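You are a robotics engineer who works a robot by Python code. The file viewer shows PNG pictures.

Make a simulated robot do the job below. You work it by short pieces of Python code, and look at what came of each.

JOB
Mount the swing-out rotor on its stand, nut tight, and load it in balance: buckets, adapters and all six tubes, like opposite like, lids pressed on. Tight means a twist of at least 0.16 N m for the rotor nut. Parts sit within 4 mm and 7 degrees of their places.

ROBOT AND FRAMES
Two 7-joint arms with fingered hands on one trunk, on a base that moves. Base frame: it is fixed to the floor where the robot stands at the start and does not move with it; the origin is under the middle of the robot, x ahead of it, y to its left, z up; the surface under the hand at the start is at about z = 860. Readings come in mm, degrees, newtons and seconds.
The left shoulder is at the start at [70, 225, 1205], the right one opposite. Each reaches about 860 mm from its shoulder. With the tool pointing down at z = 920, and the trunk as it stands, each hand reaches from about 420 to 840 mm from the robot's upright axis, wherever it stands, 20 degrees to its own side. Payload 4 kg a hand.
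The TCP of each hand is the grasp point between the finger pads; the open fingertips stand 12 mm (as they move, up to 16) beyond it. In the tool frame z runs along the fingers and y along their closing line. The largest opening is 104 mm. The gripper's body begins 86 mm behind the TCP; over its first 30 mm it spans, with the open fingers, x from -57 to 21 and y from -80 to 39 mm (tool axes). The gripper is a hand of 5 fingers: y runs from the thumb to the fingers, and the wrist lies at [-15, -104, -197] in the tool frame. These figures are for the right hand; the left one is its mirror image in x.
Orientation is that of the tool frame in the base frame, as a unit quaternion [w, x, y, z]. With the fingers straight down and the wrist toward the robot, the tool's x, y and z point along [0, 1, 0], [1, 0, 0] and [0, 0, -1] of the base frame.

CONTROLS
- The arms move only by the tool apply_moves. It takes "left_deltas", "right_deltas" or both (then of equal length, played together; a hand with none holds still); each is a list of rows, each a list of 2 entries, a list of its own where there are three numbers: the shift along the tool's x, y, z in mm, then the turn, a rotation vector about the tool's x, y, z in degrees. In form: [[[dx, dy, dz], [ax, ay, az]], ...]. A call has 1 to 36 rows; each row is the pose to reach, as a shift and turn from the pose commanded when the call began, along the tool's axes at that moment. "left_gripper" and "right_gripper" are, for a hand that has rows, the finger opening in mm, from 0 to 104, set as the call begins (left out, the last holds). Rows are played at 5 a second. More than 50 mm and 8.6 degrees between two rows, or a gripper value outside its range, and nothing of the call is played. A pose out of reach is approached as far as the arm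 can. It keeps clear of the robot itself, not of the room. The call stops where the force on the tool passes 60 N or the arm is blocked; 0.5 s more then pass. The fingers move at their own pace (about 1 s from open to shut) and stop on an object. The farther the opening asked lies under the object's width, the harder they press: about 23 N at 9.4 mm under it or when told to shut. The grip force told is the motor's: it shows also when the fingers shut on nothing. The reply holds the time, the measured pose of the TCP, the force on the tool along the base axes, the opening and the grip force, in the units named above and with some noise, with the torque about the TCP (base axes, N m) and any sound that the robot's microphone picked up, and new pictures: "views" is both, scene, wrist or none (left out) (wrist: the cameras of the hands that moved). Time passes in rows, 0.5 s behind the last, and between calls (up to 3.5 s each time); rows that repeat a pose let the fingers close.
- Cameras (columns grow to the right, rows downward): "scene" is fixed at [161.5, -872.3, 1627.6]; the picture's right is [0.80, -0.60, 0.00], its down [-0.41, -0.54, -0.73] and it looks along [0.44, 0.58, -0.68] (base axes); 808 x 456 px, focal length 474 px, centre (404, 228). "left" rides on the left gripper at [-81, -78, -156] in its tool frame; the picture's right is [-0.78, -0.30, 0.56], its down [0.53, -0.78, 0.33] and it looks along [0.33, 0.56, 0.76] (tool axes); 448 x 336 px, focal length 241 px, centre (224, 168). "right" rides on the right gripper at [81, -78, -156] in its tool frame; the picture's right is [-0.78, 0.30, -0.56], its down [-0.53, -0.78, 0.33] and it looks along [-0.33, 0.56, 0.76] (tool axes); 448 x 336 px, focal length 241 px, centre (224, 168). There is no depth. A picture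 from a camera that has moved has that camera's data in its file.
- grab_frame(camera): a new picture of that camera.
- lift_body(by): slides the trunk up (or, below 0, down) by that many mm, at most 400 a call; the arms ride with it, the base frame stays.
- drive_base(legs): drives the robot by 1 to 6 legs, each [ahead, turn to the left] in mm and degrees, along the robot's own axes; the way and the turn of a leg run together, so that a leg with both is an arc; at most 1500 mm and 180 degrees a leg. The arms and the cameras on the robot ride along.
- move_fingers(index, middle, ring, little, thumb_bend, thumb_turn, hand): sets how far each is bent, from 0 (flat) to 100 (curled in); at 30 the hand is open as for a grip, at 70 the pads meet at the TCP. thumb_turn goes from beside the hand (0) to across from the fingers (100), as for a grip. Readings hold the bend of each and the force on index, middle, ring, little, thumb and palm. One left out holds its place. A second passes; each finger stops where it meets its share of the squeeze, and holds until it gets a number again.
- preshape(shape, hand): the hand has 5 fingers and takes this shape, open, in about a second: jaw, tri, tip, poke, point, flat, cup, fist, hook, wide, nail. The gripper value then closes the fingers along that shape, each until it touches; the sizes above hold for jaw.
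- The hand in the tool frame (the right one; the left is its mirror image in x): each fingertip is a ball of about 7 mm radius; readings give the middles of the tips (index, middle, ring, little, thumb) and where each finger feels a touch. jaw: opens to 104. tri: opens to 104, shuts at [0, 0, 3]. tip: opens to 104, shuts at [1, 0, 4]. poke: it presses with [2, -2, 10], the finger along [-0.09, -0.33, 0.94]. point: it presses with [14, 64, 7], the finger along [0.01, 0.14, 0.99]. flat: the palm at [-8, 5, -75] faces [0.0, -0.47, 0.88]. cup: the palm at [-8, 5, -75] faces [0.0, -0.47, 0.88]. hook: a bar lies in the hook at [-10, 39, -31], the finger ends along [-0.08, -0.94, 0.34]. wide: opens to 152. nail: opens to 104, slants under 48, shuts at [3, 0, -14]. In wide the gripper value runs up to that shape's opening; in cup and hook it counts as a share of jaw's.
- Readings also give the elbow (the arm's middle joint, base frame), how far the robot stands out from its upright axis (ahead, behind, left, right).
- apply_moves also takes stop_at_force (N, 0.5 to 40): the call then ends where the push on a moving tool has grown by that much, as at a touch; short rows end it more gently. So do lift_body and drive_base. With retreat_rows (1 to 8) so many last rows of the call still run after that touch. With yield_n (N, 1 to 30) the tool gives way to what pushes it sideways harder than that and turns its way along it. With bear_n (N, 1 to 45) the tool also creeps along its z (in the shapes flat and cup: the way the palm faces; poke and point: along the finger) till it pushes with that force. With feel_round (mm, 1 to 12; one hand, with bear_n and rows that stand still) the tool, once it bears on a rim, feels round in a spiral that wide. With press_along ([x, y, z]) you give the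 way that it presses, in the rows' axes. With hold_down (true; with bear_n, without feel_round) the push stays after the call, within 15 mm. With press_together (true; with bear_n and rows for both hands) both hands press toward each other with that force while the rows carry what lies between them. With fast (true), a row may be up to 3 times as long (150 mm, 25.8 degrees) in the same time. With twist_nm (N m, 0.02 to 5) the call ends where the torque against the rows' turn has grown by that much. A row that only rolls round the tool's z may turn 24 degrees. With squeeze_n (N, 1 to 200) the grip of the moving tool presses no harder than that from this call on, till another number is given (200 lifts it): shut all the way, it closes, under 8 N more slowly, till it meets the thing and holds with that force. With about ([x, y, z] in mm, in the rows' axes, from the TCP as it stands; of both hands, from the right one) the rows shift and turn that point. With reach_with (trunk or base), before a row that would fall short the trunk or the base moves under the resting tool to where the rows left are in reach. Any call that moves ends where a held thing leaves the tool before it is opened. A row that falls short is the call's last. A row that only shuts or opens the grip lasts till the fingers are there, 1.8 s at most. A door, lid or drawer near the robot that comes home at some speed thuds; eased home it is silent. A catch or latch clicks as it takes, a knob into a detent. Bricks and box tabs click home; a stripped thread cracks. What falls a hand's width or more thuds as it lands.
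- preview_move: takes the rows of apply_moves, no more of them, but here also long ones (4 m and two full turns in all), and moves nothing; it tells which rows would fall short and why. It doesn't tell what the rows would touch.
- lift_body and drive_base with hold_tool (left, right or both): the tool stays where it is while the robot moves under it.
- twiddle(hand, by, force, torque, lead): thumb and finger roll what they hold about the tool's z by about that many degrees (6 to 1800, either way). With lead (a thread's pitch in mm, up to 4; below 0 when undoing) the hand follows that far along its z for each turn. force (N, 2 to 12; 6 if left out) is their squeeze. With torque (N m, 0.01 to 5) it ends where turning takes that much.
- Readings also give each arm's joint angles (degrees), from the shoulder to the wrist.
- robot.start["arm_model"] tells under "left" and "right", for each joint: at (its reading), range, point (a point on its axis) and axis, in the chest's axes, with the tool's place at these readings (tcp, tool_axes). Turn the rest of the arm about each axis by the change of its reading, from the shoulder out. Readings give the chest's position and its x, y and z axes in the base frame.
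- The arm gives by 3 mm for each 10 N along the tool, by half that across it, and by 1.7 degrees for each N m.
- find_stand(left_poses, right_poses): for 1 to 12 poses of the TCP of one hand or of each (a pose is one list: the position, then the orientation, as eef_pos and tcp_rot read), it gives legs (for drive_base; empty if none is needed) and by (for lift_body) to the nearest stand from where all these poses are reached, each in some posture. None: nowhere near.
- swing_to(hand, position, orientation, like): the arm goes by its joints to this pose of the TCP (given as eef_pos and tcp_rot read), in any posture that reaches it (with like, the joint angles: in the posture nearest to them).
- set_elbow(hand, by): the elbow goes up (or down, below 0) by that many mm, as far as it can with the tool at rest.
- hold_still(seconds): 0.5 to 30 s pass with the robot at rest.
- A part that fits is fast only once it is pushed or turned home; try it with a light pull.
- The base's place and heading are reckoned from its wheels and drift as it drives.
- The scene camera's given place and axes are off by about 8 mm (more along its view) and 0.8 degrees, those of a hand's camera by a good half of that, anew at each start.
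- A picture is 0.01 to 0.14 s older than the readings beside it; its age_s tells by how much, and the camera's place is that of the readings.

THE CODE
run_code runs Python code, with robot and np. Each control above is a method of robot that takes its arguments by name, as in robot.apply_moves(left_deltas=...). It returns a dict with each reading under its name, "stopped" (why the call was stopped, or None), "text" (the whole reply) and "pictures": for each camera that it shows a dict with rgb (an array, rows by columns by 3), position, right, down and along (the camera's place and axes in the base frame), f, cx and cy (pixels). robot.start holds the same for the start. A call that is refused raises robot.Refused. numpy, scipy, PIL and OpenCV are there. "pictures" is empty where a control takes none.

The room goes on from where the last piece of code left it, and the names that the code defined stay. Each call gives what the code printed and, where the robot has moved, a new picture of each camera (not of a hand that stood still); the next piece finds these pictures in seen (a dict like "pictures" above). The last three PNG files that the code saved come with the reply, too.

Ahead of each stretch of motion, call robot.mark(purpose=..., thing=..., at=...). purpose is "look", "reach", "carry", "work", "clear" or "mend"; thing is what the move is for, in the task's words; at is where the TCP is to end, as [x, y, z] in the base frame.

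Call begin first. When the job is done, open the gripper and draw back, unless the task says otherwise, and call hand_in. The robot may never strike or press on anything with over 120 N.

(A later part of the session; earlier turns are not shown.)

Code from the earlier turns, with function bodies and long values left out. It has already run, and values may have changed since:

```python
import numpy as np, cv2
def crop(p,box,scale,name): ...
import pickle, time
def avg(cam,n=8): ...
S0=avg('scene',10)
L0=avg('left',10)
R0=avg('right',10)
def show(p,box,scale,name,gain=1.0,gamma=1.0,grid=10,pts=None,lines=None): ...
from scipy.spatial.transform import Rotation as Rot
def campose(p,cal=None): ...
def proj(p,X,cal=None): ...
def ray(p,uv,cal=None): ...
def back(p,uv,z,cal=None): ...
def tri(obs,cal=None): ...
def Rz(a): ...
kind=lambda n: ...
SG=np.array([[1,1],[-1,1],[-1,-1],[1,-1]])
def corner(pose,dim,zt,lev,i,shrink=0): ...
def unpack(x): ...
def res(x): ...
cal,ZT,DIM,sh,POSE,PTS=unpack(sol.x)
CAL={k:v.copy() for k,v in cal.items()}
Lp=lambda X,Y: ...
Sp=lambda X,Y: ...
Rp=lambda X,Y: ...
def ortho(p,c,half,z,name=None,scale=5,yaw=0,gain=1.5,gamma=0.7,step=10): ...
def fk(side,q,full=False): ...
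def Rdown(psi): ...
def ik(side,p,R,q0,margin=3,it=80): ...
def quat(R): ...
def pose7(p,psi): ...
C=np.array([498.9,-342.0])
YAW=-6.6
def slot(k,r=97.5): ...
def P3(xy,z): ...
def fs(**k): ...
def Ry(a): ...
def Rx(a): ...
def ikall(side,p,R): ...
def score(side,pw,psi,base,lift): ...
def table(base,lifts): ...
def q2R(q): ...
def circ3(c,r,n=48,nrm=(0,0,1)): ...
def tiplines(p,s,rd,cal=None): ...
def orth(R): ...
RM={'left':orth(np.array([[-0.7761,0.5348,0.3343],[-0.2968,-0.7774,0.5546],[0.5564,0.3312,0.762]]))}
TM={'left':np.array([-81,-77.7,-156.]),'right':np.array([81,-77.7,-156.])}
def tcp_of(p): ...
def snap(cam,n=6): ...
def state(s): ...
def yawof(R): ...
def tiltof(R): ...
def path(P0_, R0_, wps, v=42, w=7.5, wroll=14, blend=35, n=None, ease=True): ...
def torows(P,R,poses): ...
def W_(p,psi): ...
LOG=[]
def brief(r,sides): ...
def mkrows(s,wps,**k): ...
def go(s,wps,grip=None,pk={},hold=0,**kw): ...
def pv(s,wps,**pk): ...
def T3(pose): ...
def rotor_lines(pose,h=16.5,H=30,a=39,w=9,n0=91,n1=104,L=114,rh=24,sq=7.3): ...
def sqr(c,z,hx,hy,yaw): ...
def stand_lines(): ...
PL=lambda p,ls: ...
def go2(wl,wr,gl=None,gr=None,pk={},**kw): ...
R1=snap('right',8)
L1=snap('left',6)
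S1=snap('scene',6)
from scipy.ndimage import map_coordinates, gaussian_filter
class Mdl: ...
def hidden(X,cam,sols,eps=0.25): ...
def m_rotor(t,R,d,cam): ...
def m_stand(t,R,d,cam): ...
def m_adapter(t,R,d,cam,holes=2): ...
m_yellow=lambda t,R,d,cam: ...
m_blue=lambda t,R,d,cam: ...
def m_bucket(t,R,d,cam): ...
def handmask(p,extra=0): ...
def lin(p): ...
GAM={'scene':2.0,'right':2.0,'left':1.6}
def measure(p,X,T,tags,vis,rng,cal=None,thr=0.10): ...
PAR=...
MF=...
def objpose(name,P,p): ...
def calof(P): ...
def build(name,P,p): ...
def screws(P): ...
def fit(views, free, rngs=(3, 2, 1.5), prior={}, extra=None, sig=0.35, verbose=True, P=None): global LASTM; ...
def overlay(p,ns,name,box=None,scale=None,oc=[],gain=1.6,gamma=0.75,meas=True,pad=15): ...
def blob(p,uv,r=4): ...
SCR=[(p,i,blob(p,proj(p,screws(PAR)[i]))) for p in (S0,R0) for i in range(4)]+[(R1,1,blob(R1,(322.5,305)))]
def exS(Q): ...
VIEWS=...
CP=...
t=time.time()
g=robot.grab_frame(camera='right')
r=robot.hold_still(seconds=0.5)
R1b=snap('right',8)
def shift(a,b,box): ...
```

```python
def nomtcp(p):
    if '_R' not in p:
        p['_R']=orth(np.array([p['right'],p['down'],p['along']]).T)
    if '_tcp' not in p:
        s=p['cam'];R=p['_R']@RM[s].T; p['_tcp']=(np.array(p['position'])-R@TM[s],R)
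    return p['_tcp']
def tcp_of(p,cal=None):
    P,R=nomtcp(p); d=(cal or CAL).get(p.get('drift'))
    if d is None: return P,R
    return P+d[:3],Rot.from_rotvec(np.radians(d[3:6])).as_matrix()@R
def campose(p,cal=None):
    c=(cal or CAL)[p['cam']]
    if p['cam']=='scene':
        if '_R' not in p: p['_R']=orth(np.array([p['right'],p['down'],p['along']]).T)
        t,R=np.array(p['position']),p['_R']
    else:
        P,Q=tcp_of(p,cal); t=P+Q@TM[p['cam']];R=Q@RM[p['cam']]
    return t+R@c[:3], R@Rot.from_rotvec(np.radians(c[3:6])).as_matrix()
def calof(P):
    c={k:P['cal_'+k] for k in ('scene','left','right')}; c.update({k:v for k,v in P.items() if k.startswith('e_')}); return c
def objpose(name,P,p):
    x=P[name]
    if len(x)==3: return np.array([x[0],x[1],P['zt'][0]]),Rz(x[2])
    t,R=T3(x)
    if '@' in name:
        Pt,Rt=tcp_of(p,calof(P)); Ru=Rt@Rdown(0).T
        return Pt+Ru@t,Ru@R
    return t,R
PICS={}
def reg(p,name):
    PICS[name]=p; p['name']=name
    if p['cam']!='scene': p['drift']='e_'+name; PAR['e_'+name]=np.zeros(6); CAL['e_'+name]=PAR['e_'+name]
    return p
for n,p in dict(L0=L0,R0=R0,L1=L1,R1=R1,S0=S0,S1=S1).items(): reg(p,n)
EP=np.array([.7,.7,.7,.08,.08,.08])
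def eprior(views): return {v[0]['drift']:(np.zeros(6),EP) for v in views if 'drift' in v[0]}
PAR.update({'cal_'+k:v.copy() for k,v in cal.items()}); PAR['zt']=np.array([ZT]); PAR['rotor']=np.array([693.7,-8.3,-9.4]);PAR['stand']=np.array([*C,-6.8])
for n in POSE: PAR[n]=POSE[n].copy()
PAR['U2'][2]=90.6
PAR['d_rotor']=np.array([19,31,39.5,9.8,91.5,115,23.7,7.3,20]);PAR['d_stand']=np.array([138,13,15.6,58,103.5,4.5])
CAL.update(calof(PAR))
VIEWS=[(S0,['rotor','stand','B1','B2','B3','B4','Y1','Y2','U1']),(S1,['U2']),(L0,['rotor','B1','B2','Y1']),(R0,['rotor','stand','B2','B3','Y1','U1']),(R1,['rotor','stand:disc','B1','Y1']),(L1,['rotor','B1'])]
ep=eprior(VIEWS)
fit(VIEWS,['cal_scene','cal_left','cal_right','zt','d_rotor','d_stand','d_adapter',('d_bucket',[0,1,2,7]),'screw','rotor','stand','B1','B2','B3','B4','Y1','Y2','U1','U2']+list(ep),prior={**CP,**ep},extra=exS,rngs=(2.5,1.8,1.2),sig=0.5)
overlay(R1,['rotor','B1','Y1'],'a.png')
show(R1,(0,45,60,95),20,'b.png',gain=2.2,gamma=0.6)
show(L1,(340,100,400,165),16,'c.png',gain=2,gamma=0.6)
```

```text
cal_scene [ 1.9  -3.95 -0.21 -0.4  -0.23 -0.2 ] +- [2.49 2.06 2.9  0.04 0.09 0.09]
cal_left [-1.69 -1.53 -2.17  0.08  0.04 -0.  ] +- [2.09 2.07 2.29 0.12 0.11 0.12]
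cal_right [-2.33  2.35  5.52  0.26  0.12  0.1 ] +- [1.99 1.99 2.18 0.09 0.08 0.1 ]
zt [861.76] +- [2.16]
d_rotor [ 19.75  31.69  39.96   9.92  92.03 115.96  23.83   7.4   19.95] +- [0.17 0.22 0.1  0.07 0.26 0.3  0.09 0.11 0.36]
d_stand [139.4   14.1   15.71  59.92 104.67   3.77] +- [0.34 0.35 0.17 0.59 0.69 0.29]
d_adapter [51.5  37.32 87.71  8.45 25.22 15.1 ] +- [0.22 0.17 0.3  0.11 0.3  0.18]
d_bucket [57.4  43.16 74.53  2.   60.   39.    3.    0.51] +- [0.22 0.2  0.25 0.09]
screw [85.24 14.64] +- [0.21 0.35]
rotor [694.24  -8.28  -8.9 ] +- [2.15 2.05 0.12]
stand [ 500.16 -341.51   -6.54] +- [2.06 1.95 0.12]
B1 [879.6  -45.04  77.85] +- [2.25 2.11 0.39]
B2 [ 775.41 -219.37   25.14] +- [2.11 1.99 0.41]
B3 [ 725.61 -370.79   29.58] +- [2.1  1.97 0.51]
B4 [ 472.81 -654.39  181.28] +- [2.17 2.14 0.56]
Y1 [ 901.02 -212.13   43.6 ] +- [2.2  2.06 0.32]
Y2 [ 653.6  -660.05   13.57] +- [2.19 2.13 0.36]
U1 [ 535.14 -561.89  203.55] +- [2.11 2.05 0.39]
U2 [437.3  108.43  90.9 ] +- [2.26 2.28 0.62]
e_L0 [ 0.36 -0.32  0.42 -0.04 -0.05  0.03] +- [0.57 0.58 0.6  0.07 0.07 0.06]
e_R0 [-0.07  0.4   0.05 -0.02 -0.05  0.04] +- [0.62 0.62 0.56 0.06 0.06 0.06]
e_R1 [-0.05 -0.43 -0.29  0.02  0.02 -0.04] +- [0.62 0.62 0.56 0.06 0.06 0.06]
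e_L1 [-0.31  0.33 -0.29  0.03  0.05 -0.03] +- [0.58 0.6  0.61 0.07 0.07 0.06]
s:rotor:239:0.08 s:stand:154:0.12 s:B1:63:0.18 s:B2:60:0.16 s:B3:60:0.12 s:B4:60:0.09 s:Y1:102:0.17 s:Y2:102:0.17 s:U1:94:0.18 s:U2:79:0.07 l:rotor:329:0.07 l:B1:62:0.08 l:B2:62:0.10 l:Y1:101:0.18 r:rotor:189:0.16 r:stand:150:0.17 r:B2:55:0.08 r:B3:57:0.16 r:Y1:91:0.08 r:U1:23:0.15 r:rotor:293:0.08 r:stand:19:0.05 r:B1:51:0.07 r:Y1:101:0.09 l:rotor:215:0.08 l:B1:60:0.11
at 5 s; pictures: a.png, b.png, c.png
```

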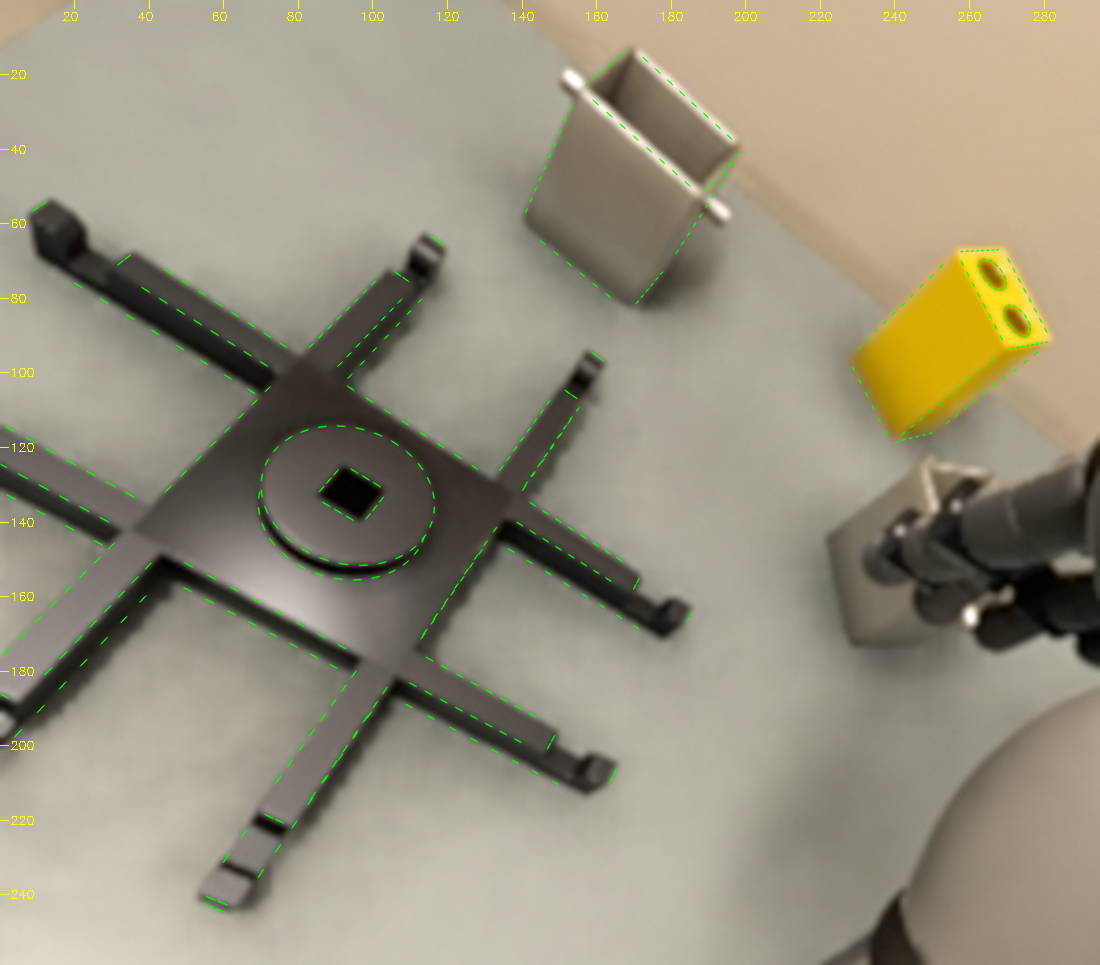

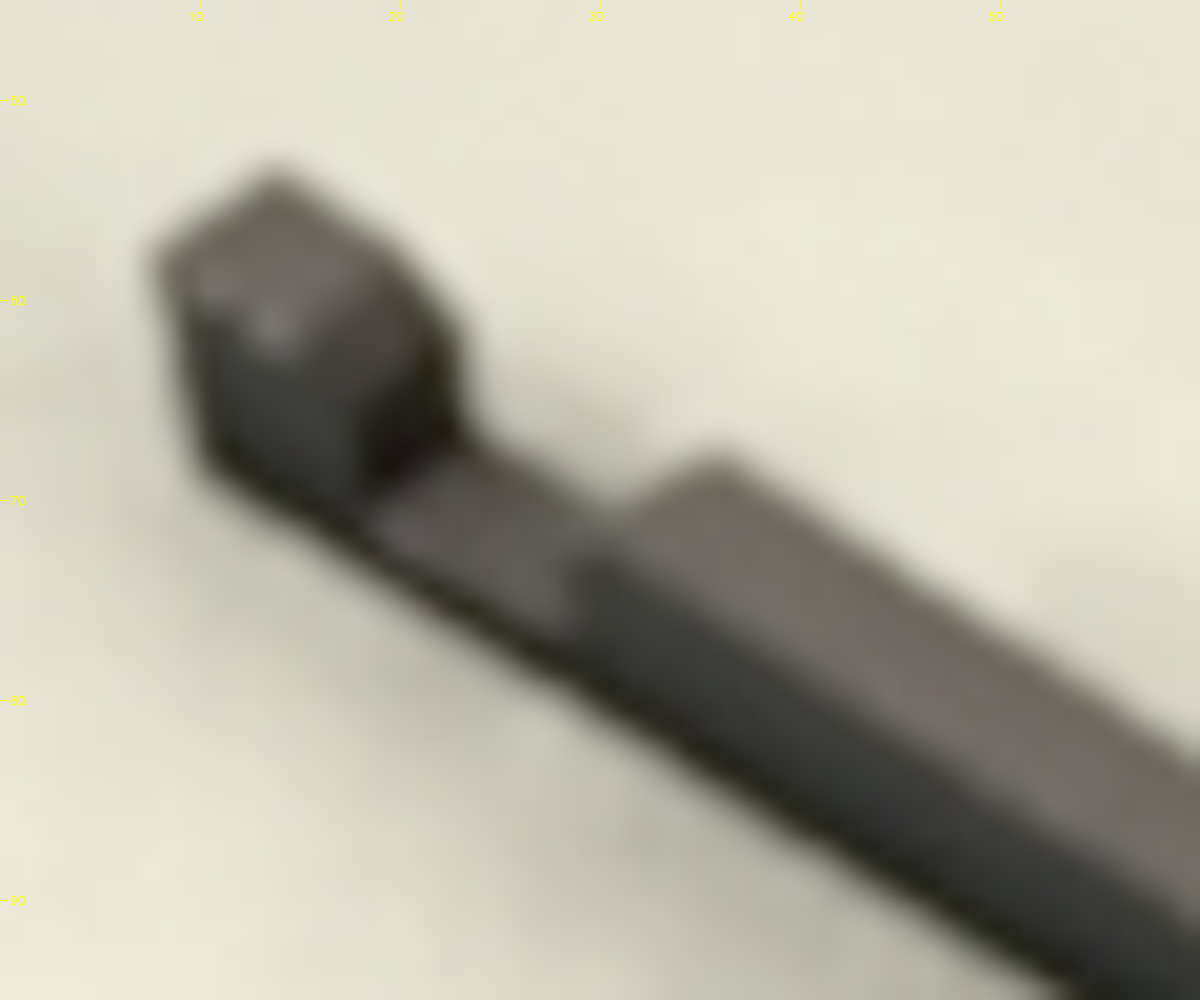

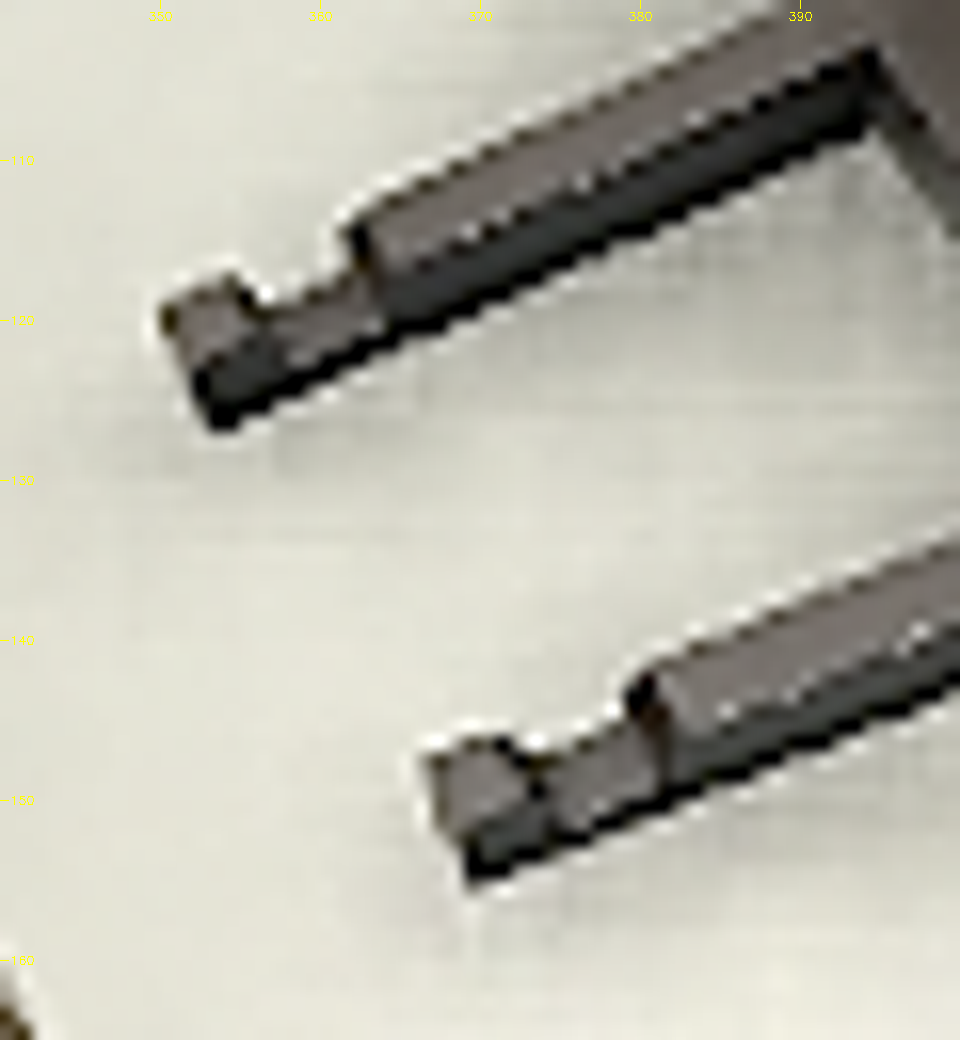

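```python
LAST={}
def brief(r,sides):
    LOG.append(r); LAST['r']=r
    for s in sides:
        R=q2R(r[s+'_tcp_rot'])
        print(f"t={r['time']} {s} pos={r[s+'_eef_pos']} yaw={yawof(R):.1f} tilt={tiltof(R):.1f} F={r[s+'_wrist_force']} M={r[s+'_moment']} w={r[s+'_gripper_width']} gf={r[s+'_gripper_force']} ff={r[s+'_finger forces']} elbow={r[s+'_elbow']} stopped={r['stopped']}")
    known=('time','left_','right_','trunk','robot x','stands out','chest','at ','left joints allow','right joints allow')
    for l in r['text'].split('\n'):
        if l and not l.startswith(known): print('   >',l)
def state(s):
    p=dict(robot.grab_frame(camera=s)['pictures'][s]); p['cam']=s
    P,R=nomtcp(p); r=LAST['r']
    R2=q2R(r[s+'_tcp_rot'])
    return (P+np.array(r[s+'_eef_pos']))/2, orth(R+0.5*R2)
def shot(cam,name,n=6):
    p=snap(cam,n); r=LAST['r']
    if cam!='scene':
        p['w']=r[cam+'_gripper_width']; p['rd']=r
        P,R=nomtcp(p); p['_tcp']=((P+np.array(r[cam+'_eef_pos']))/2,orth(R+0.5*q2R(r[cam+'_tcp_rot'])))
    return reg(p,name)
def grasp_at(xy,psi,z,dx=0,dy=0): return np.array([xy[0],xy[1],z])+Rdown(psi)@[dx,dy,0]
g=grasp_at(PAR['rotor'],-8.9,880,dx=10); print(g)
robot.mark(purpose='reach',thing='rotor',at=[float(v) for v in g])
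r=go('right',[(g+[-5,-5,75],-8.9),(g+[0,0,28],-8.9)])
R2=shot('right','R2',8); S2=shot('scene','S2')
print(state('right')[0]-(g+[0,0,28]))
V=[(R2,['rotor'])]
show(R2,(0,0,448,336),3.2,'a.png',gain=1.8,gamma=0.7,grid=20,lines=PL(R2,rotor_lines([*PAR['rotor'][:2],PAR['zt'][0],PAR['rotor'][2]],h=20,H=32,a=40,w=10,n0=92,n1=110,L=116))+tiplines(R2,'right',r))
```

```text
[695.79   1.6  880.  ]
Traceback (most recent call last):
  File "code19", line 25, in <module>
    r=go('right',[(g+[-5,-5,75],-8.9),(g+[0,0,28],-8.9)])
  File "code14", line 63, in go
    rows=mkrows(s,wps,**pk); rows+= [rows[-1]]*hold
  File "code14", line 61, in mkrows
    P,R=state(s); return torows(P,R,path(P,R,[W_(*w) for w in wps],**k))
        ~~~~~^^^
  File "code19", line 13, in state
    P,R=nomtcp(p); r=LAST['r']
                     ~~~~^^^^^
KeyError: 'r'
at 5 s; pictures: none, as the robot has not moved
```

```python
LAST['r']=LOG[-1]
r=go('right',[(g+[-5,-5,75],-8.9),(g+[0,0,28],-8.9)])
R2=shot('right','R2',8); S2=shot('scene','S2')
print(state('right')[0]-(g+[0,0,28]))
show(R2,(0,0,448,336),3.2,'a.png',gain=1.8,gamma=0.7,grid=20,lines=PL(R2,rotor_lines([*PAR['rotor'][:2],PAR['zt'][0],PAR['rotor'][2]],h=20,H=32,a=40,w=10,n0=92,n1=110,L=116))+tiplines(R2,'right',r))
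```

```text
t=6.8 right pos=[697.8, 2.4, 902.9] yaw=-9.1 tilt=0.2 F=[0.5, 0.0, -0.1] M=[0.03, 0.0, -0.04] w=103.8 gf=0.1 ff=[0.0, 0.0, 0.1, 0.0, 0.0, 0.0] elbow=[384.2, -230.3, 1113.9] stopped=None
[ 1.81  0.28 -4.84]
at 7 s; pictures: scene, right, a.png
```

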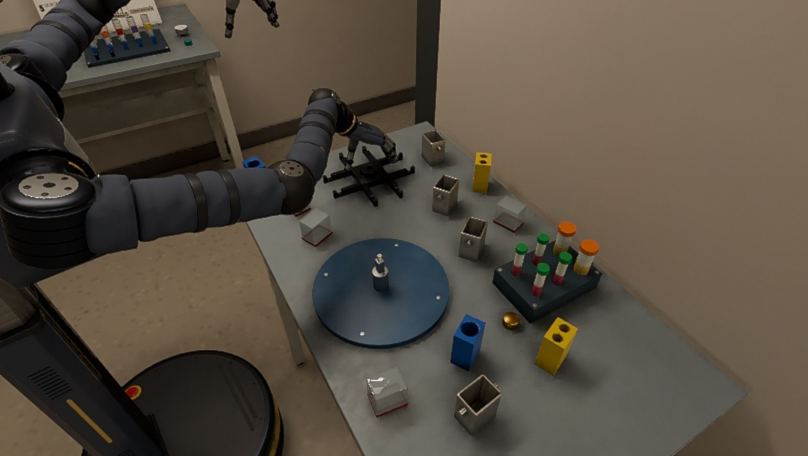

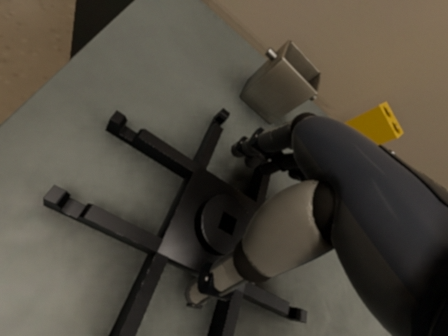

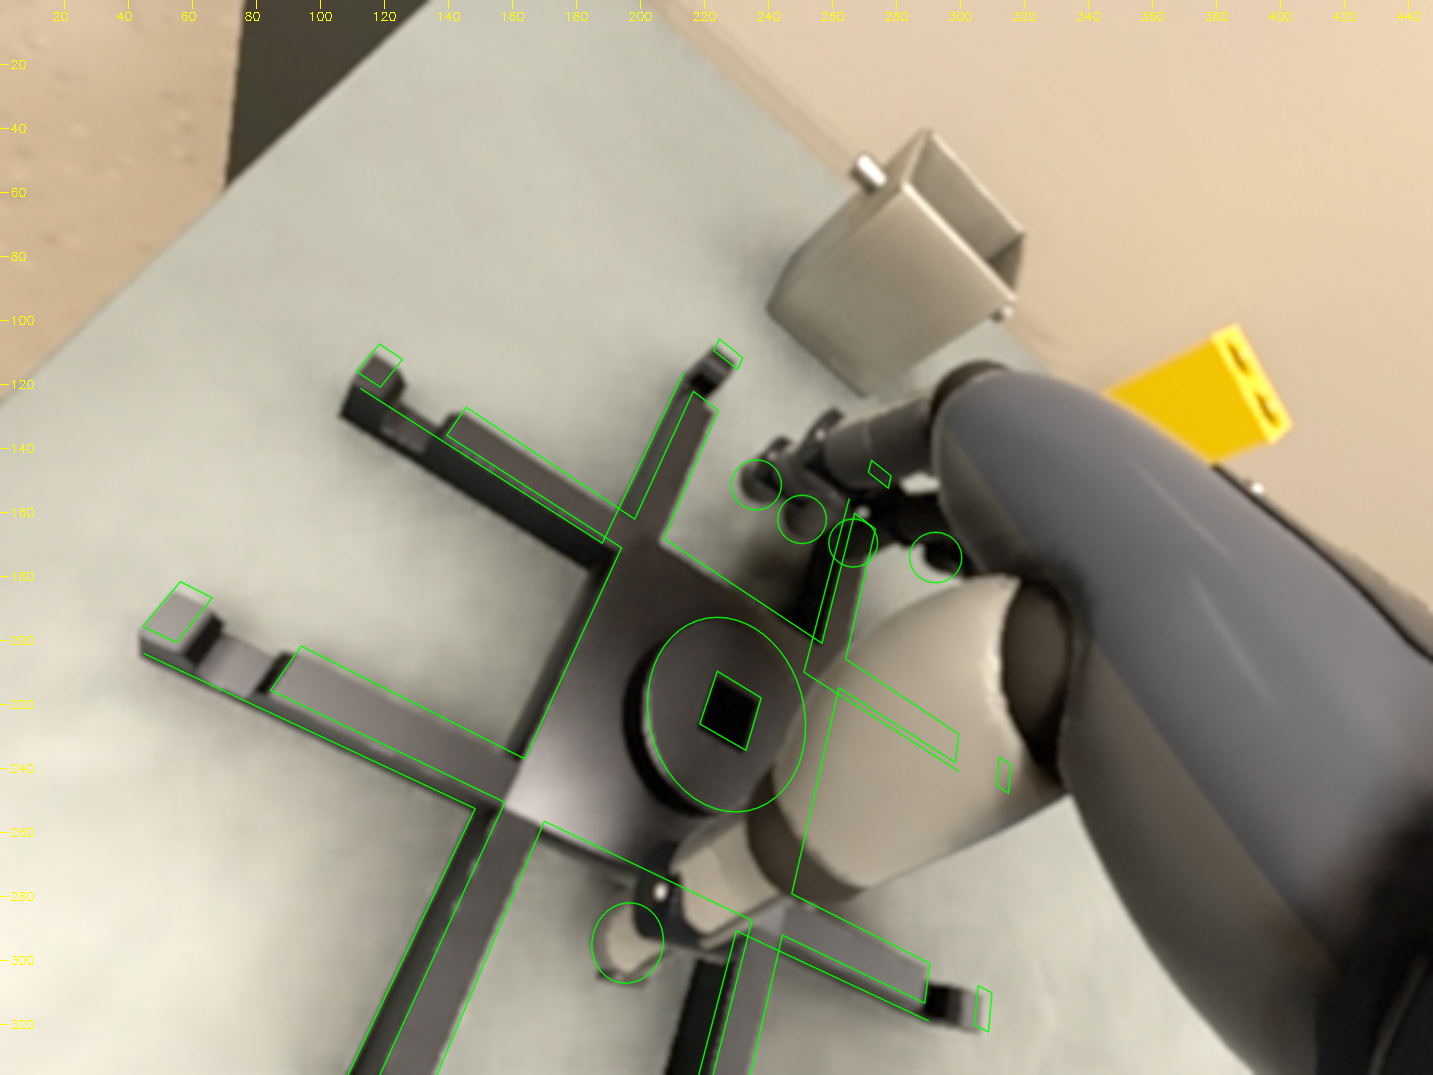

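```python
print(r['chest position'],r['trunk travel left (down, up)'],r['right_joint angles'],state('right')[0])
r=robot.hold_still(seconds=0.5); brief(r,['right']); print(r['chest position'],r['trunk travel left (down, up)'],state('right')[0])
R2b=shot('right','R2b',8); print(shift(R2,R2b,(30,100,200,250)))
VIEWS+=[(R2b,['rotor','B1'])]
def bigfit(rngs=(2.5,1.8,1.2),more=[]):
    ep=eprior(VIEWS); objs=sorted({n.split(':')[0] for v in VIEWS for n in v[1]})
    fit(VIEWS,['cal_scene','cal_left','cal_right','zt','d_rotor','d_stand','d_adapter',('d_bucket',[0,1,2,7]),'screw']+objs+list(ep)+more,prior={**CP,**ep},extra=exS,rngs=rngs,sig=0.5)
bigfit()
overlay(R2b,['rotor','B1'],'a.png')
```

```text
[0.0, 0.8, 1206.0] [-700.0, 240.0] [72.7, 4.1, -78.2, 57.6, 36.6, -72.5, 66.5] [697.61   1.87 903.16]
t=7.3 right pos=[697.9, 2.2, 902.9] yaw=-9.1 tilt=0.2 F=[0.6, -0.5, -1.3] M=[-0.01, 0.01, 0.03] w=103.8 gf=0.1 ff=[0.1, 0.0, 0.0, 0.1, 0.0, 0.0] elbow=[384.2, -230.3, 1113.9] stopped=None
[0.0, 0.7, 1206.0] [-700.0, 240.0] [697.66   1.65 903.17]
[-0.05  0.12]
cal_scene [ 2.19 -3.93  0.54 -0.39 -0.27 -0.23] +- [2.39 2.04 2.64 0.04 0.08 0.08]
cal_left [-1.47 -1.15 -2.33  0.04  0.04 -0.04] +- [2.04 2.03 2.29 0.11 0.11 0.11]
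cal_right [-2.22  2.17  5.47  0.25  0.08  0.05] +- [1.98 1.98 2.15 0.08 0.07 0.09]
zt [862.] +- [2.08]
d_rotor [ 19.7   31.73  39.9    9.89  91.83 115.93  23.82   7.48  19.84] +- [0.14 0.18 0.08 0.06 0.2  0.23 0.07 0.09 0.28]
d_stand [139.3   14.07  15.71  59.85 104.56   3.74] +- [0.26 0.33 0.17 0.57 0.66 0.29]
d_adapter [51.46 37.32 87.58  8.44 25.2  15.08] +- [0.2  0.17 0.26 0.11 0.3  0.18]
d_bucket [57.34 43.09 74.4   2.   60.   39.    3.    0.5 ] +- [0.2  0.19 0.2  0.09]
screw [85.17 14.62] +- [0.16 0.33]
B1 [878.95 -44.62  77.99] +- [2.11 1.99 0.33]
B2 [ 774.9  -218.93   25.22] +- [2.03 1.93 0.4 ]
B3 [ 725.28 -370.3    29.62] +- [2.04 1.92 0.5 ]
B4 [ 472.93 -653.93  181.35] +- [2.11 2.04 0.56]
U1 [ 535.11 -561.45  203.61] +- [2.06 1.98 0.38]
U2 [436.78 108.38  90.95] +- [2.21 2.21 0.61]
Y1 [ 900.4  -211.61   43.67] +- [2.07 1.96 0.31]
Y2 [ 653.56 -659.43   13.74] +- [2.12 2.01 0.36]
rotor [693.61  -8.09  -8.86] +- [2.08 1.98 0.1 ]
stand [ 499.97 -341.27   -6.49] +- [2.04 1.94 0.1 ]
e_L0 [ 0.39 -0.24  0.43 -0.03 -0.06  0.03] +- [0.57 0.57 0.6  0.07 0.07 0.06]
e_R0 [-0.08  0.36 -0.05 -0.01 -0.07  0.04] +- [0.61 0.62 0.53 0.06 0.06 0.05]
e_R1 [-0.53 -0.37 -0.37  0.02  0.01 -0.04] +- [0.44 0.45 0.45 0.06 0.06 0.05]
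e_L1 [-0.36  0.25 -0.31  0.03  0.06 -0.03] +- [0.57 0.58 0.6  0.07 0.07 0.06]
e_R2b [ 0.52 -0.01  0.19  0.    0.04 -0.  ] +- [0.53 0.53 0.49 0.07 0.06 0.05]
s:rotor:239:0.09 s:stand:154:0.11 s:B1:63:0.20 s:B2:60:0.16 s:B3:60:0.12 s:B4:60:0.10 s:Y1:102:0.17 s:Y2:102:0.17 s:U1:94:0.19 s:U2:79:0.08 l:rotor:328:0.08 l:B1:63:0.09 l:B2:62:0.10 l:Y1:101:0.18 r:rotor:189:0.17 r:stand:150:0.17 r:B2:54:0.07 r:B3:57:0.17 r:Y1:91:0.08 r:U1:23:0.17 r:rotor:293:0.09 r:stand:19:0.06 r:B1:51:0.07 r:Y1:101:0.08 l:rotor:216:0.07 l:B1:60:0.09 r:rotor:201:0.18 r:B1:53:0.08
at 7 s; pictures: scene, a.png
```

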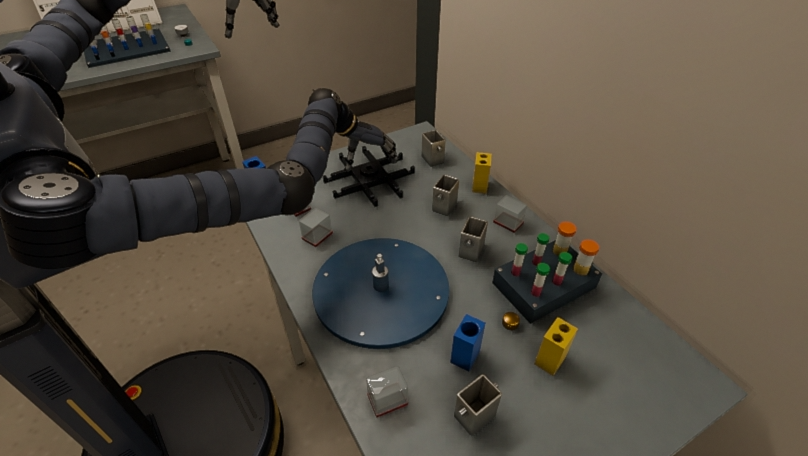

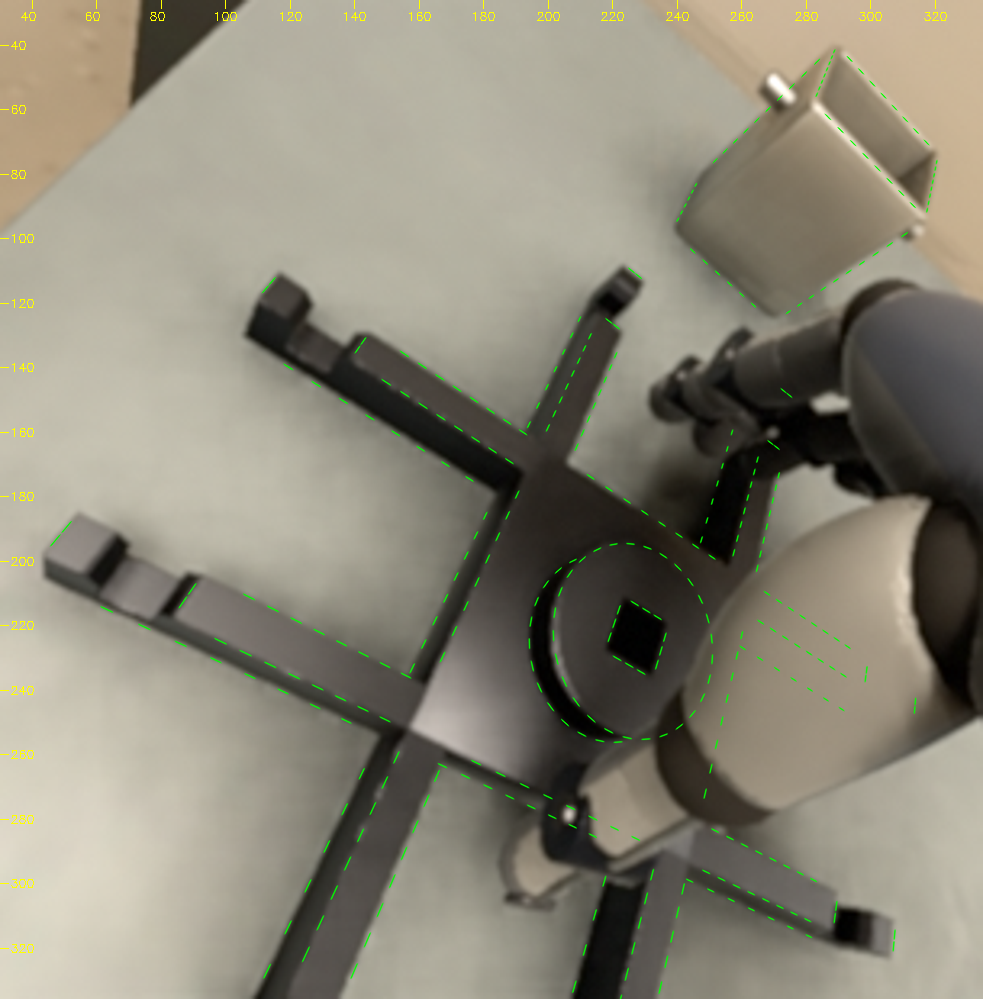

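```python
def still(s,n=3,grip=None,**kw):
    a={s+'_deltas':[[[0,0,0],[0,0,0]]]*n}
    if grip is not None: a[s+'_gripper']=grip
    r=robot.apply_moves(**a,**kw); brief(r,[s]); return r
g=grasp_at(PAR['rotor'],-8.86,880,dx=10)
r=go('right',[(g,-8.86)],pk=dict(v=12),stop_at_force=6)
print(state('right')[0]-g)
if r['stopped'] is None:
    r=still('right',1,grip=0)
    print(r['right_fingertips'],r['right_bend']); print([k for k in r.keys()])
R3=shot('right','R3',6)
show(R3,(0,0,448,336),3,'a.png',gain=1.8,gamma=0.7,grid=20,lines=PL(R3,rotor_lines([*PAR['rotor'][:2],PAR['zt'][0],PAR['rotor'][2]],h=20,H=32,a=40,w=10,n0=92,n1=108,L=116))+tiplines(R3,'right',r))
```

```text
t=8.7 right pos=[693.6, 3.0, 883.1] yaw=-8.6 tilt=0.2 F=[-0.3, -0.6, 0.1] M=[0.01, 0.01, -0.02] w=103.8 gf=0.1 ff=[0.1, 0.2, 0.0, 0.1, 0.1, 0.1] elbow=[383.3, -226.3, 1102.5] stopped=None
[-1.23  1.42  2.8 ]
t=10.2 right pos=[693.3, 3.0, 883.3] yaw=-8.6 tilt=0.2 F=[-0.5, -1.0, -0.2] M=[0.01, 0.0, 0.02] w=76.0 gf=23.1 ff=[8.0, 3.6, 2.0, 0.0, 14.9, 0.1] elbow=[383.0, -229.0, 1102.9] stopped=None
[[5.8, 44.5, 3.8], [-11.0, 44.9, 3.6], [-27.8, 44.1, 0.2], [-42.6, 41.1, -12.4], [0.2, -45.3, 3.5]] [41.0, 41.0, 42.0, 46.0, 41.0, 99.0]
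['stopped', 'text', 'time', 'left_eef_pos', 'left_tcp_rot', 'left_wrist_force', 'left_mean force', 'left_moment', 'left_gripper_width', 'left_gripper_force', 'left_shape', 'left_bend', 'left_finger forces', 'left_fingertips', 'left_joint angles', 'left_elbow', 'right_eef_pos', 'right_tcp_rot', 'right_wrist_force', 'right_mean force', 'right_moment', 'right_gripper_width', 'right_gripper_force', 'right_shape', 'right_bend', 'right_finger forces', 'right_fingertips', 'right_touch', 'right_joint angles', 'right_elbow', "right joints allow a turn about the tool's z of", 'trunk travel left (down, up)', 'robot x, y, heading', 'stands out', 'chest position', 'chest axes', 'pictures']
at 10 s; pictures: scene, right, a.png
```

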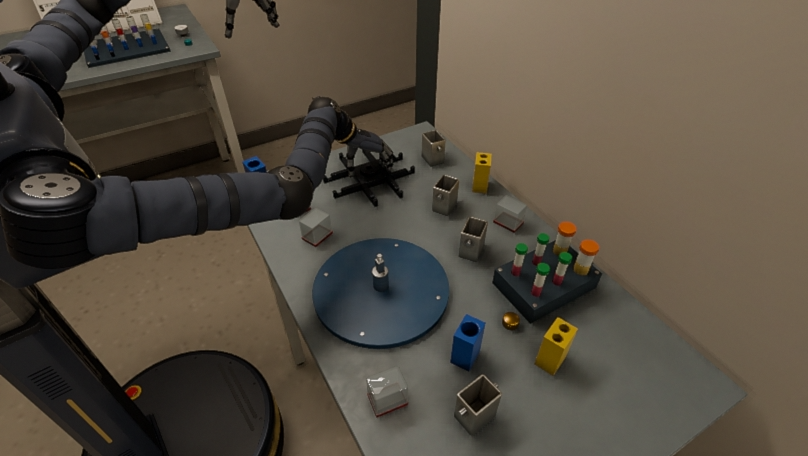

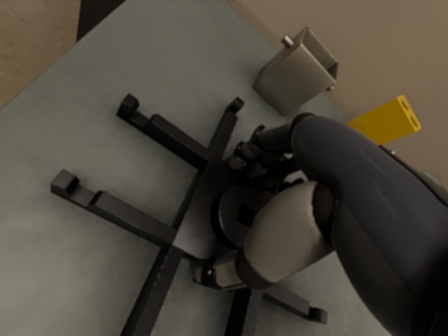

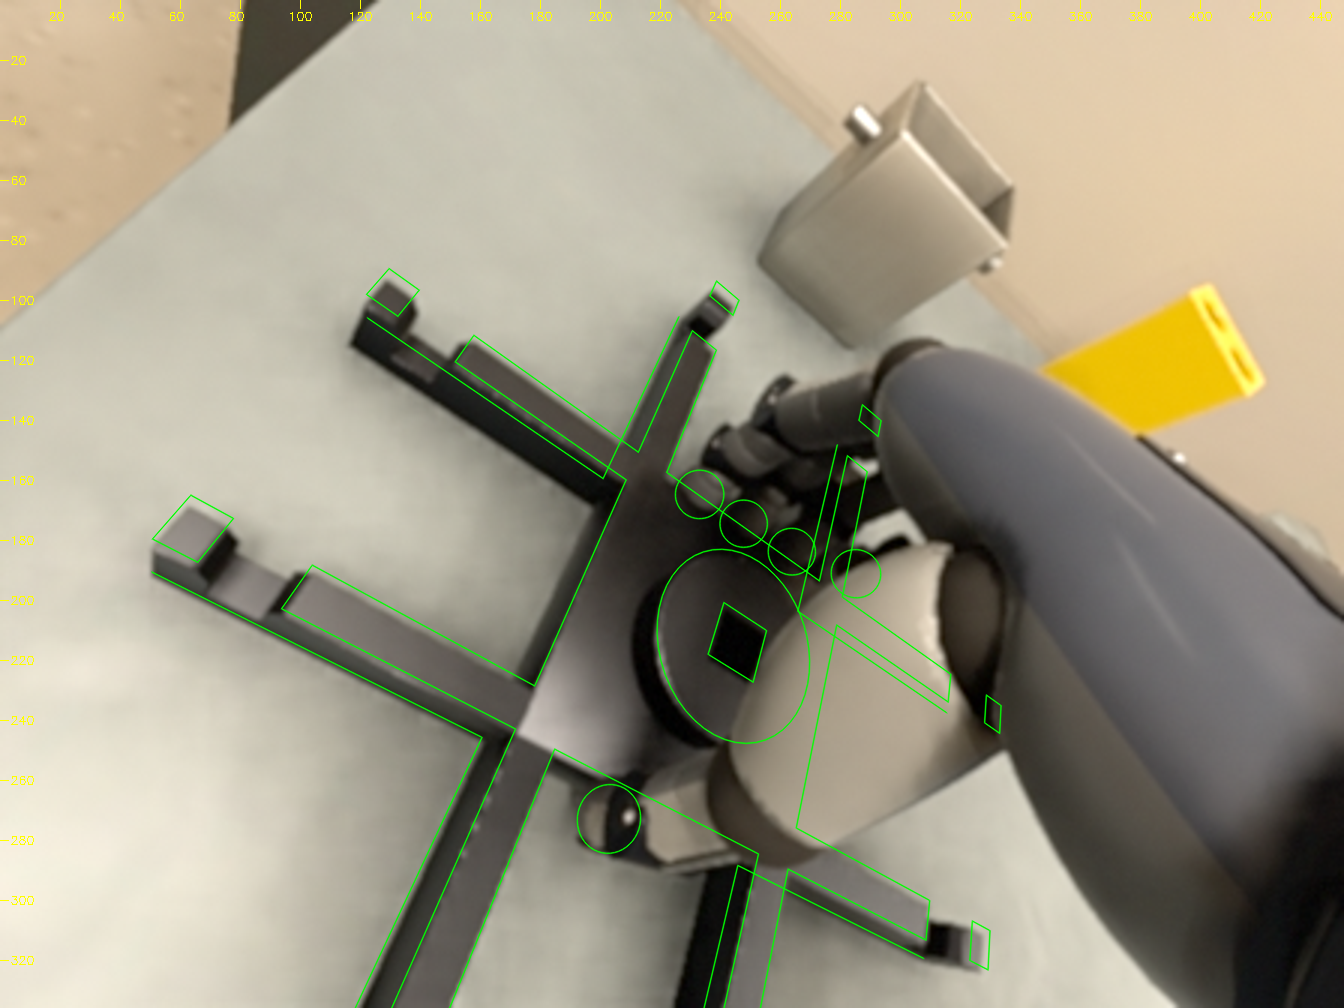

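```python
print(r['right_touch'], r['right_mean force'])
PAR['rotor@a']=np.array([0,-10,-21.2,0,0,0.])
R3['polys']=[[(226,150),(255,122),(290,115),(310,200),(285,200),(240,185),(224,170)],[(190,275),(205,253),(232,248),(250,210),(290,178),(335,250),(270,292),(215,293),(192,286)]]
fit([(R3,['rotor@a'])],['rotor@a'],rngs=(3,2,1.2))
```

```text
[[6.4, 40.3, 4.5], [-10.7, 40.2, 4.3], [-27.0, 39.1, 1.7], None, [-0.2, -40.0, 2.8]] [0.02, -0.18, -0.25]
rotor@a [  0.58 -11.73 -20.95  -0.24  -0.01  -0.12] +- [0.06 0.06 0.1  0.03 0.07 0.08]
r:rotor@a:175:0.08
at 10 s; pictures: none, as the robot has not moved
```

```python
CMD={'right':(np.array([695.8,1.95,883.7]),Rdown(-8.75)),'left':(np.array([559.6,270.3,1195.5]),Rdown(0))}
ERRLOG=[]
def send(rowsd,grips={},**kw):
    a={s+'_deltas':rows for s,rows in rowsd.items()}
    a.update({s+'_gripper':g for s,g in grips.items() if g is not None})
    r=robot.apply_moves(**a,**kw); brief(r,list(rowsd))
    for s,rows in rowsd.items():
        P,R=CMD[s]; Pm,Rm=state(s)
        if r['stopped'] is None and not any(k in kw for k in ('bear_n','yield_n')):
            CMD[s]=(P+R@np.array(rows[-1][0]),orth(R@Rot.from_rotvec(rows[-1][1],degrees=True).as_matrix()))
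            e=Pm-CMD[s][0]; er=Rot.from_matrix(Rm@CMD[s][1].T).as_rotvec(degrees=True)
            ERRLOG.append((s,e,er)); print('   measured-commanded',e,er)
        else: CMD[s]=(Pm,Rm)
    return r
def startpose(s,alpha):
    P,R=CMD[s]; Pm,Rm=state(s)
    return P+alpha*(Pm-P), Rot.from_rotvec(alpha*Rot.from_matrix(Rm@R.T).as_rotvec()).as_matrix()@R
def mkrows(s,wps,alpha=0.3,**k):
    P,R=startpose(s,alpha); return torows(P,R,path(P,R,[W_(*w) for w in wps],**k))
def go(s,wps,grip=None,pk={},hold=0,alpha=0.3,**kw):
    rows=mkrows(s,wps,alpha=alpha,**pk); rows+=[rows[-1]]*hold
    return send({s:rows},{s:grip},**kw)
def go2(wl,wr,gl=None,gr=None,pk={},**kw):
    n=max(len(mkrows('left',wl,**pk)),len(mkrows('right',wr,**pk)))
    return send(dict(left=mkrows('left',wl,n=n,**pk),right=mkrows('right',wr,n=n,**pk)),dict(left=gl,right=gr),**kw)
def rel(s,steps,grip=None,**kw):
    # steps: list of (dx,dy,dz[,dyaw]) in base axes, from the commanded pose
    P,R=CMD[s]
    return send({s:[[[float(x) for x in R.T@np.array(d[:3],float)],[float(x) for x in R.T@np.array([0,0,d[3] if len(d)>3 else 0.])]] for d in steps]},{s:grip},**kw)
def still(s,n=1,grip=None,**kw): return rel(s,[(0,0,0)]*n,grip,**kw)
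robot.mark(purpose='mend',thing='rotor',at=[695,2,877])
r=rel('right',[(0,0,0),(0,0,0),(0.5,-0.7,-3),(1,-1.3,-6.5)],grip=92,stop_at_force=8)
if r['stopped'] is None:
    r=still('right',1,grip=0); print(r['right_touch'])
```

```text
t=12.2 right pos=[695.6, 1.6, 876.5] yaw=-8.6 tilt=0.2 F=[0.6, 0.8, -0.1] M=[0.02, 0.02, 0.0] w=92.0 gf=0.1 ff=[0.0, 0.0, 0.0, 0.0, 0.1, 0.0] elbow=[384.6, -227.9, 1097.2] stopped=None
   measured-commanded [-1.27  1.52 -1.12] [0.04 0.09 0.11]
t=13.6 right pos=[695.1, 2.5, 875.7] yaw=-8.5 tilt=0.2 F=[-2.6, -1.2, -0.1] M=[-0.01, 0.03, 0.08] w=76.8 gf=23.2 ff=[10.0, 5.4, 3.0, 0.1, 20.9, 0.1] elbow=[384.6, -227.9, 1097.2] stopped=None
   measured-commanded [-1.56  2.08 -1.55] [0.01 0.16 0.26]
[[7.0, 38.9, 4.0], [-11.2, 39.0, 3.8], [-27.4, 39.1, 0.0], None, [0.1, -41.0, 3.4]]
at 14 s; pictures: scene, right
```

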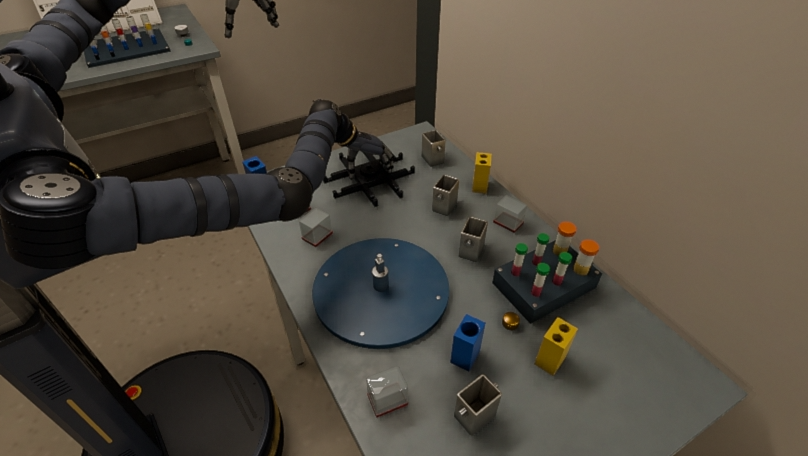

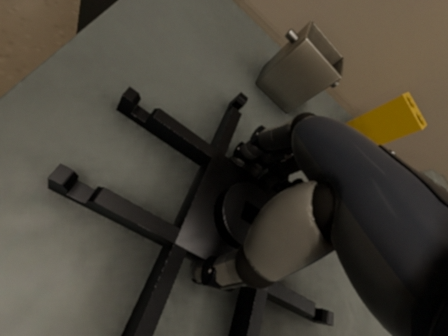

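```python
R4=shot('right','R4',6); R4['polys']=R3['polys']
PAR['rotor@a']=np.array([0,-11,-13.7,0,0,0.])
fit([(R4,['rotor@a'])],['rotor@a'],rngs=(3,2,1.2))
def handfor(held,t,R):
    # hand pose (P,Rtool) that puts the held thing at pose (t,R)
    th,Rh=T3(PAR[held]); Ru=R@Rh.T
    return np.array(t,float)-Ru@th, Ru@Rdown(0)
C=PAR['stand'][:2].copy();YAW=PAR['stand'][2]
Pg,Rg=handfor('rotor@a',[*C,984],Rz(YAW)); print(Pg,yawof(Rg))
P,R=CMD['right']
robot.mark(purpose='carry',thing='rotor',at=[float(Pg[0]),float(Pg[1]),936.0])
r=go('right',[(P+[0,0,60],R),(P+[-50,-60,135],R),(Pg+[10,25,20],Rg),(Pg,Rg)],pk=dict(v=32,blend=45))
print(r['right_touch'])
R5=shot('right','R5',8); R5['polys']=R3['polys']; S5=shot('scene','S5')
fit([(R5,['rotor@a'])],['rotor@a'],rngs=(4,2,1.2))
overlay(R5,['rotor@a','stand'],'a.png',box=(0,0,448,336),scale=3.2)
```

```text
rotor@a [  0.04 -10.5  -14.05  -0.38  -0.04  -0.08] +- [0.06 0.05 0.09 0.03 0.06 0.07]
r:rotor@a:173:0.16
[ 501.06 -330.84  998.06] -6.104797095767175
t=17.5 right pos=[504.9, -321.2, 1008.5] yaw=-6.3 tilt=0.2 F=[0.2, -0.8, -0.1] M=[0.01, -0.01, -0.02] w=21.7 gf=23.4 ff=[0.0, 0.0, 0.0, 0.1, 0.1, 0.0] elbow=[172.1, -536.5, 1170.8] stopped=stopped in row 17 (right hand): the held thing left the tool; the commanded pose is now the measured one
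   > stopped in row 17 (right hand): the held thing left the tool; the commanded pose is now the measured one
Traceback (most recent call last):
  File "code25", line 14, in <module>
    print(r['right_touch'])
          ~^^^^^^^^^^^^^^^
KeyError: 'right_touch'
at 18 s; pictures: scene, right
```

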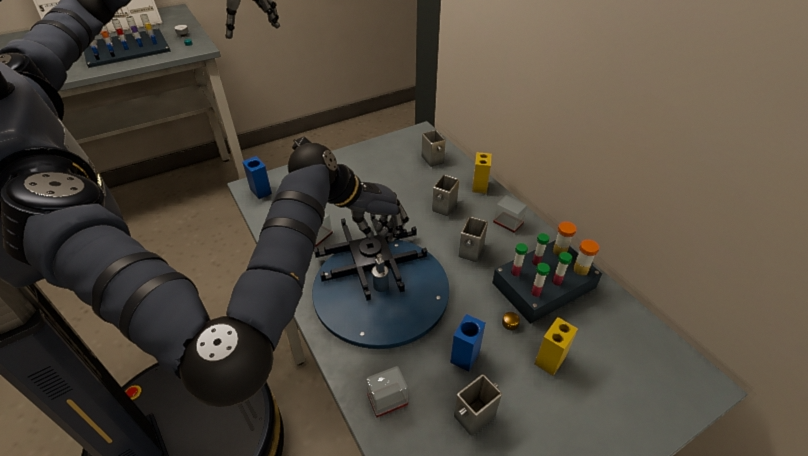

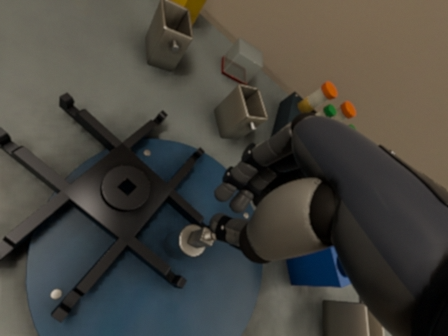

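```python
print(r['text'])
r=robot.hold_still(seconds=0.5); brief(r,['right'])
R5=shot('right','R5',8); S5=shot('scene','S5',8)
show(R5,(0,0,448,336),3.2,'a.png',gain=1.8,gamma=0.7,grid=20)
show(S5,(280,170,470,350),6,'b.png',gain=1.6,gamma=0.7,grid=10)
```

```text
time: 17.5
left_eef_pos: [560.2, 267.8, 1195.0]
left_tcp_rot: [0.0, 0.707, 0.707, 0.0]
left_wrist_force: [-0.2, -0.5, 0.0]
left_moment: [0.02, -0.05, 0.02]
left_gripper_width: 103.7
left_gripper_force: 0.1
left_shape: jaw
left_bend: [30.0, 30.0, 30.0, 30.0, 30.0, 97.0]
left_finger forces: [0.1, 0.0, 0.0, 0.1, 0.0, 0.0]
left_fingertips: [[-6.1, 58.4, 2.9], [10.5, 59.3, 3.8], [28.8, 60.1, -0.1], [42.4, 57.2, -19.2], [0.3, -59.5, 2.2]]
left_joint angles: [99.8, 55.2, -69.0, 102.7, -105.2, 91.5, -135.6]
left_elbow: [267.6, 483.9, 1249.7]
right_eef_pos: [504.9, -321.2, 1008.5]
right_tcp_rot: [-0.001, 0.745, 0.667, 0.001]
right_wrist_force: [0.2, -0.8, -0.1]
right_moment: [0.01, -0.01, -0.02]
right_gripper_width: 21.7
right_gripper_force: 23.4
right_shape: jaw
right_bend: [70.0, 67.0, 53.0, 63.0, 84.0, 100.0]
right_finger forces: [0.0, 0.0, 0.0, 0.1, 0.1, 0.0]
right_fingertips: [[4.6, 10.9, 1.0], [-10.9, 13.1, 0.3], [-27.3, 30.0, 0.0], [-43.3, 19.2, -11.5], [1.9, 1.0, -5.5]]
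right_joint angles: [66.0, 73.7, -62.9, 122.4, 56.6, -74.5, 55.6]
right_elbow: [172.1, -536.5, 1170.8]
right joints allow a turn about the tool's z of: [120.0, -210.0]
trunk travel left (down, up): [-702.0, 238.0]
robot x, y, heading: [-0.5, 0.4, -0.0]
stands out: [636.0, 270.0, 561.0, 610.0]
chest position: [1.5, -0.9, 1206.9]
chest axes: [[1.0, -0.0003, -0.0006], [0.0003, 1.0, 0.0002], [0.0006, -0.0002, 1.0]]
stopped in row 17 (right hand): the held thing left the tool; the commanded pose is now the measured one
t=18.6 right pos=[504.8, -321.5, 1008.6] yaw=-6.2 tilt=0.2 F=[0.2, -0.6, -0.6] M=[-0.04, 0.01, 0.04] w=0.1 gf=23.3 ff=[0.1, 0.0, 0.1, 0.1, 0.0, 0.0] elbow=[175.5, -537.7, 1170.8] stopped=None
at 19 s; pictures: scene, right, a.png, b.png
```

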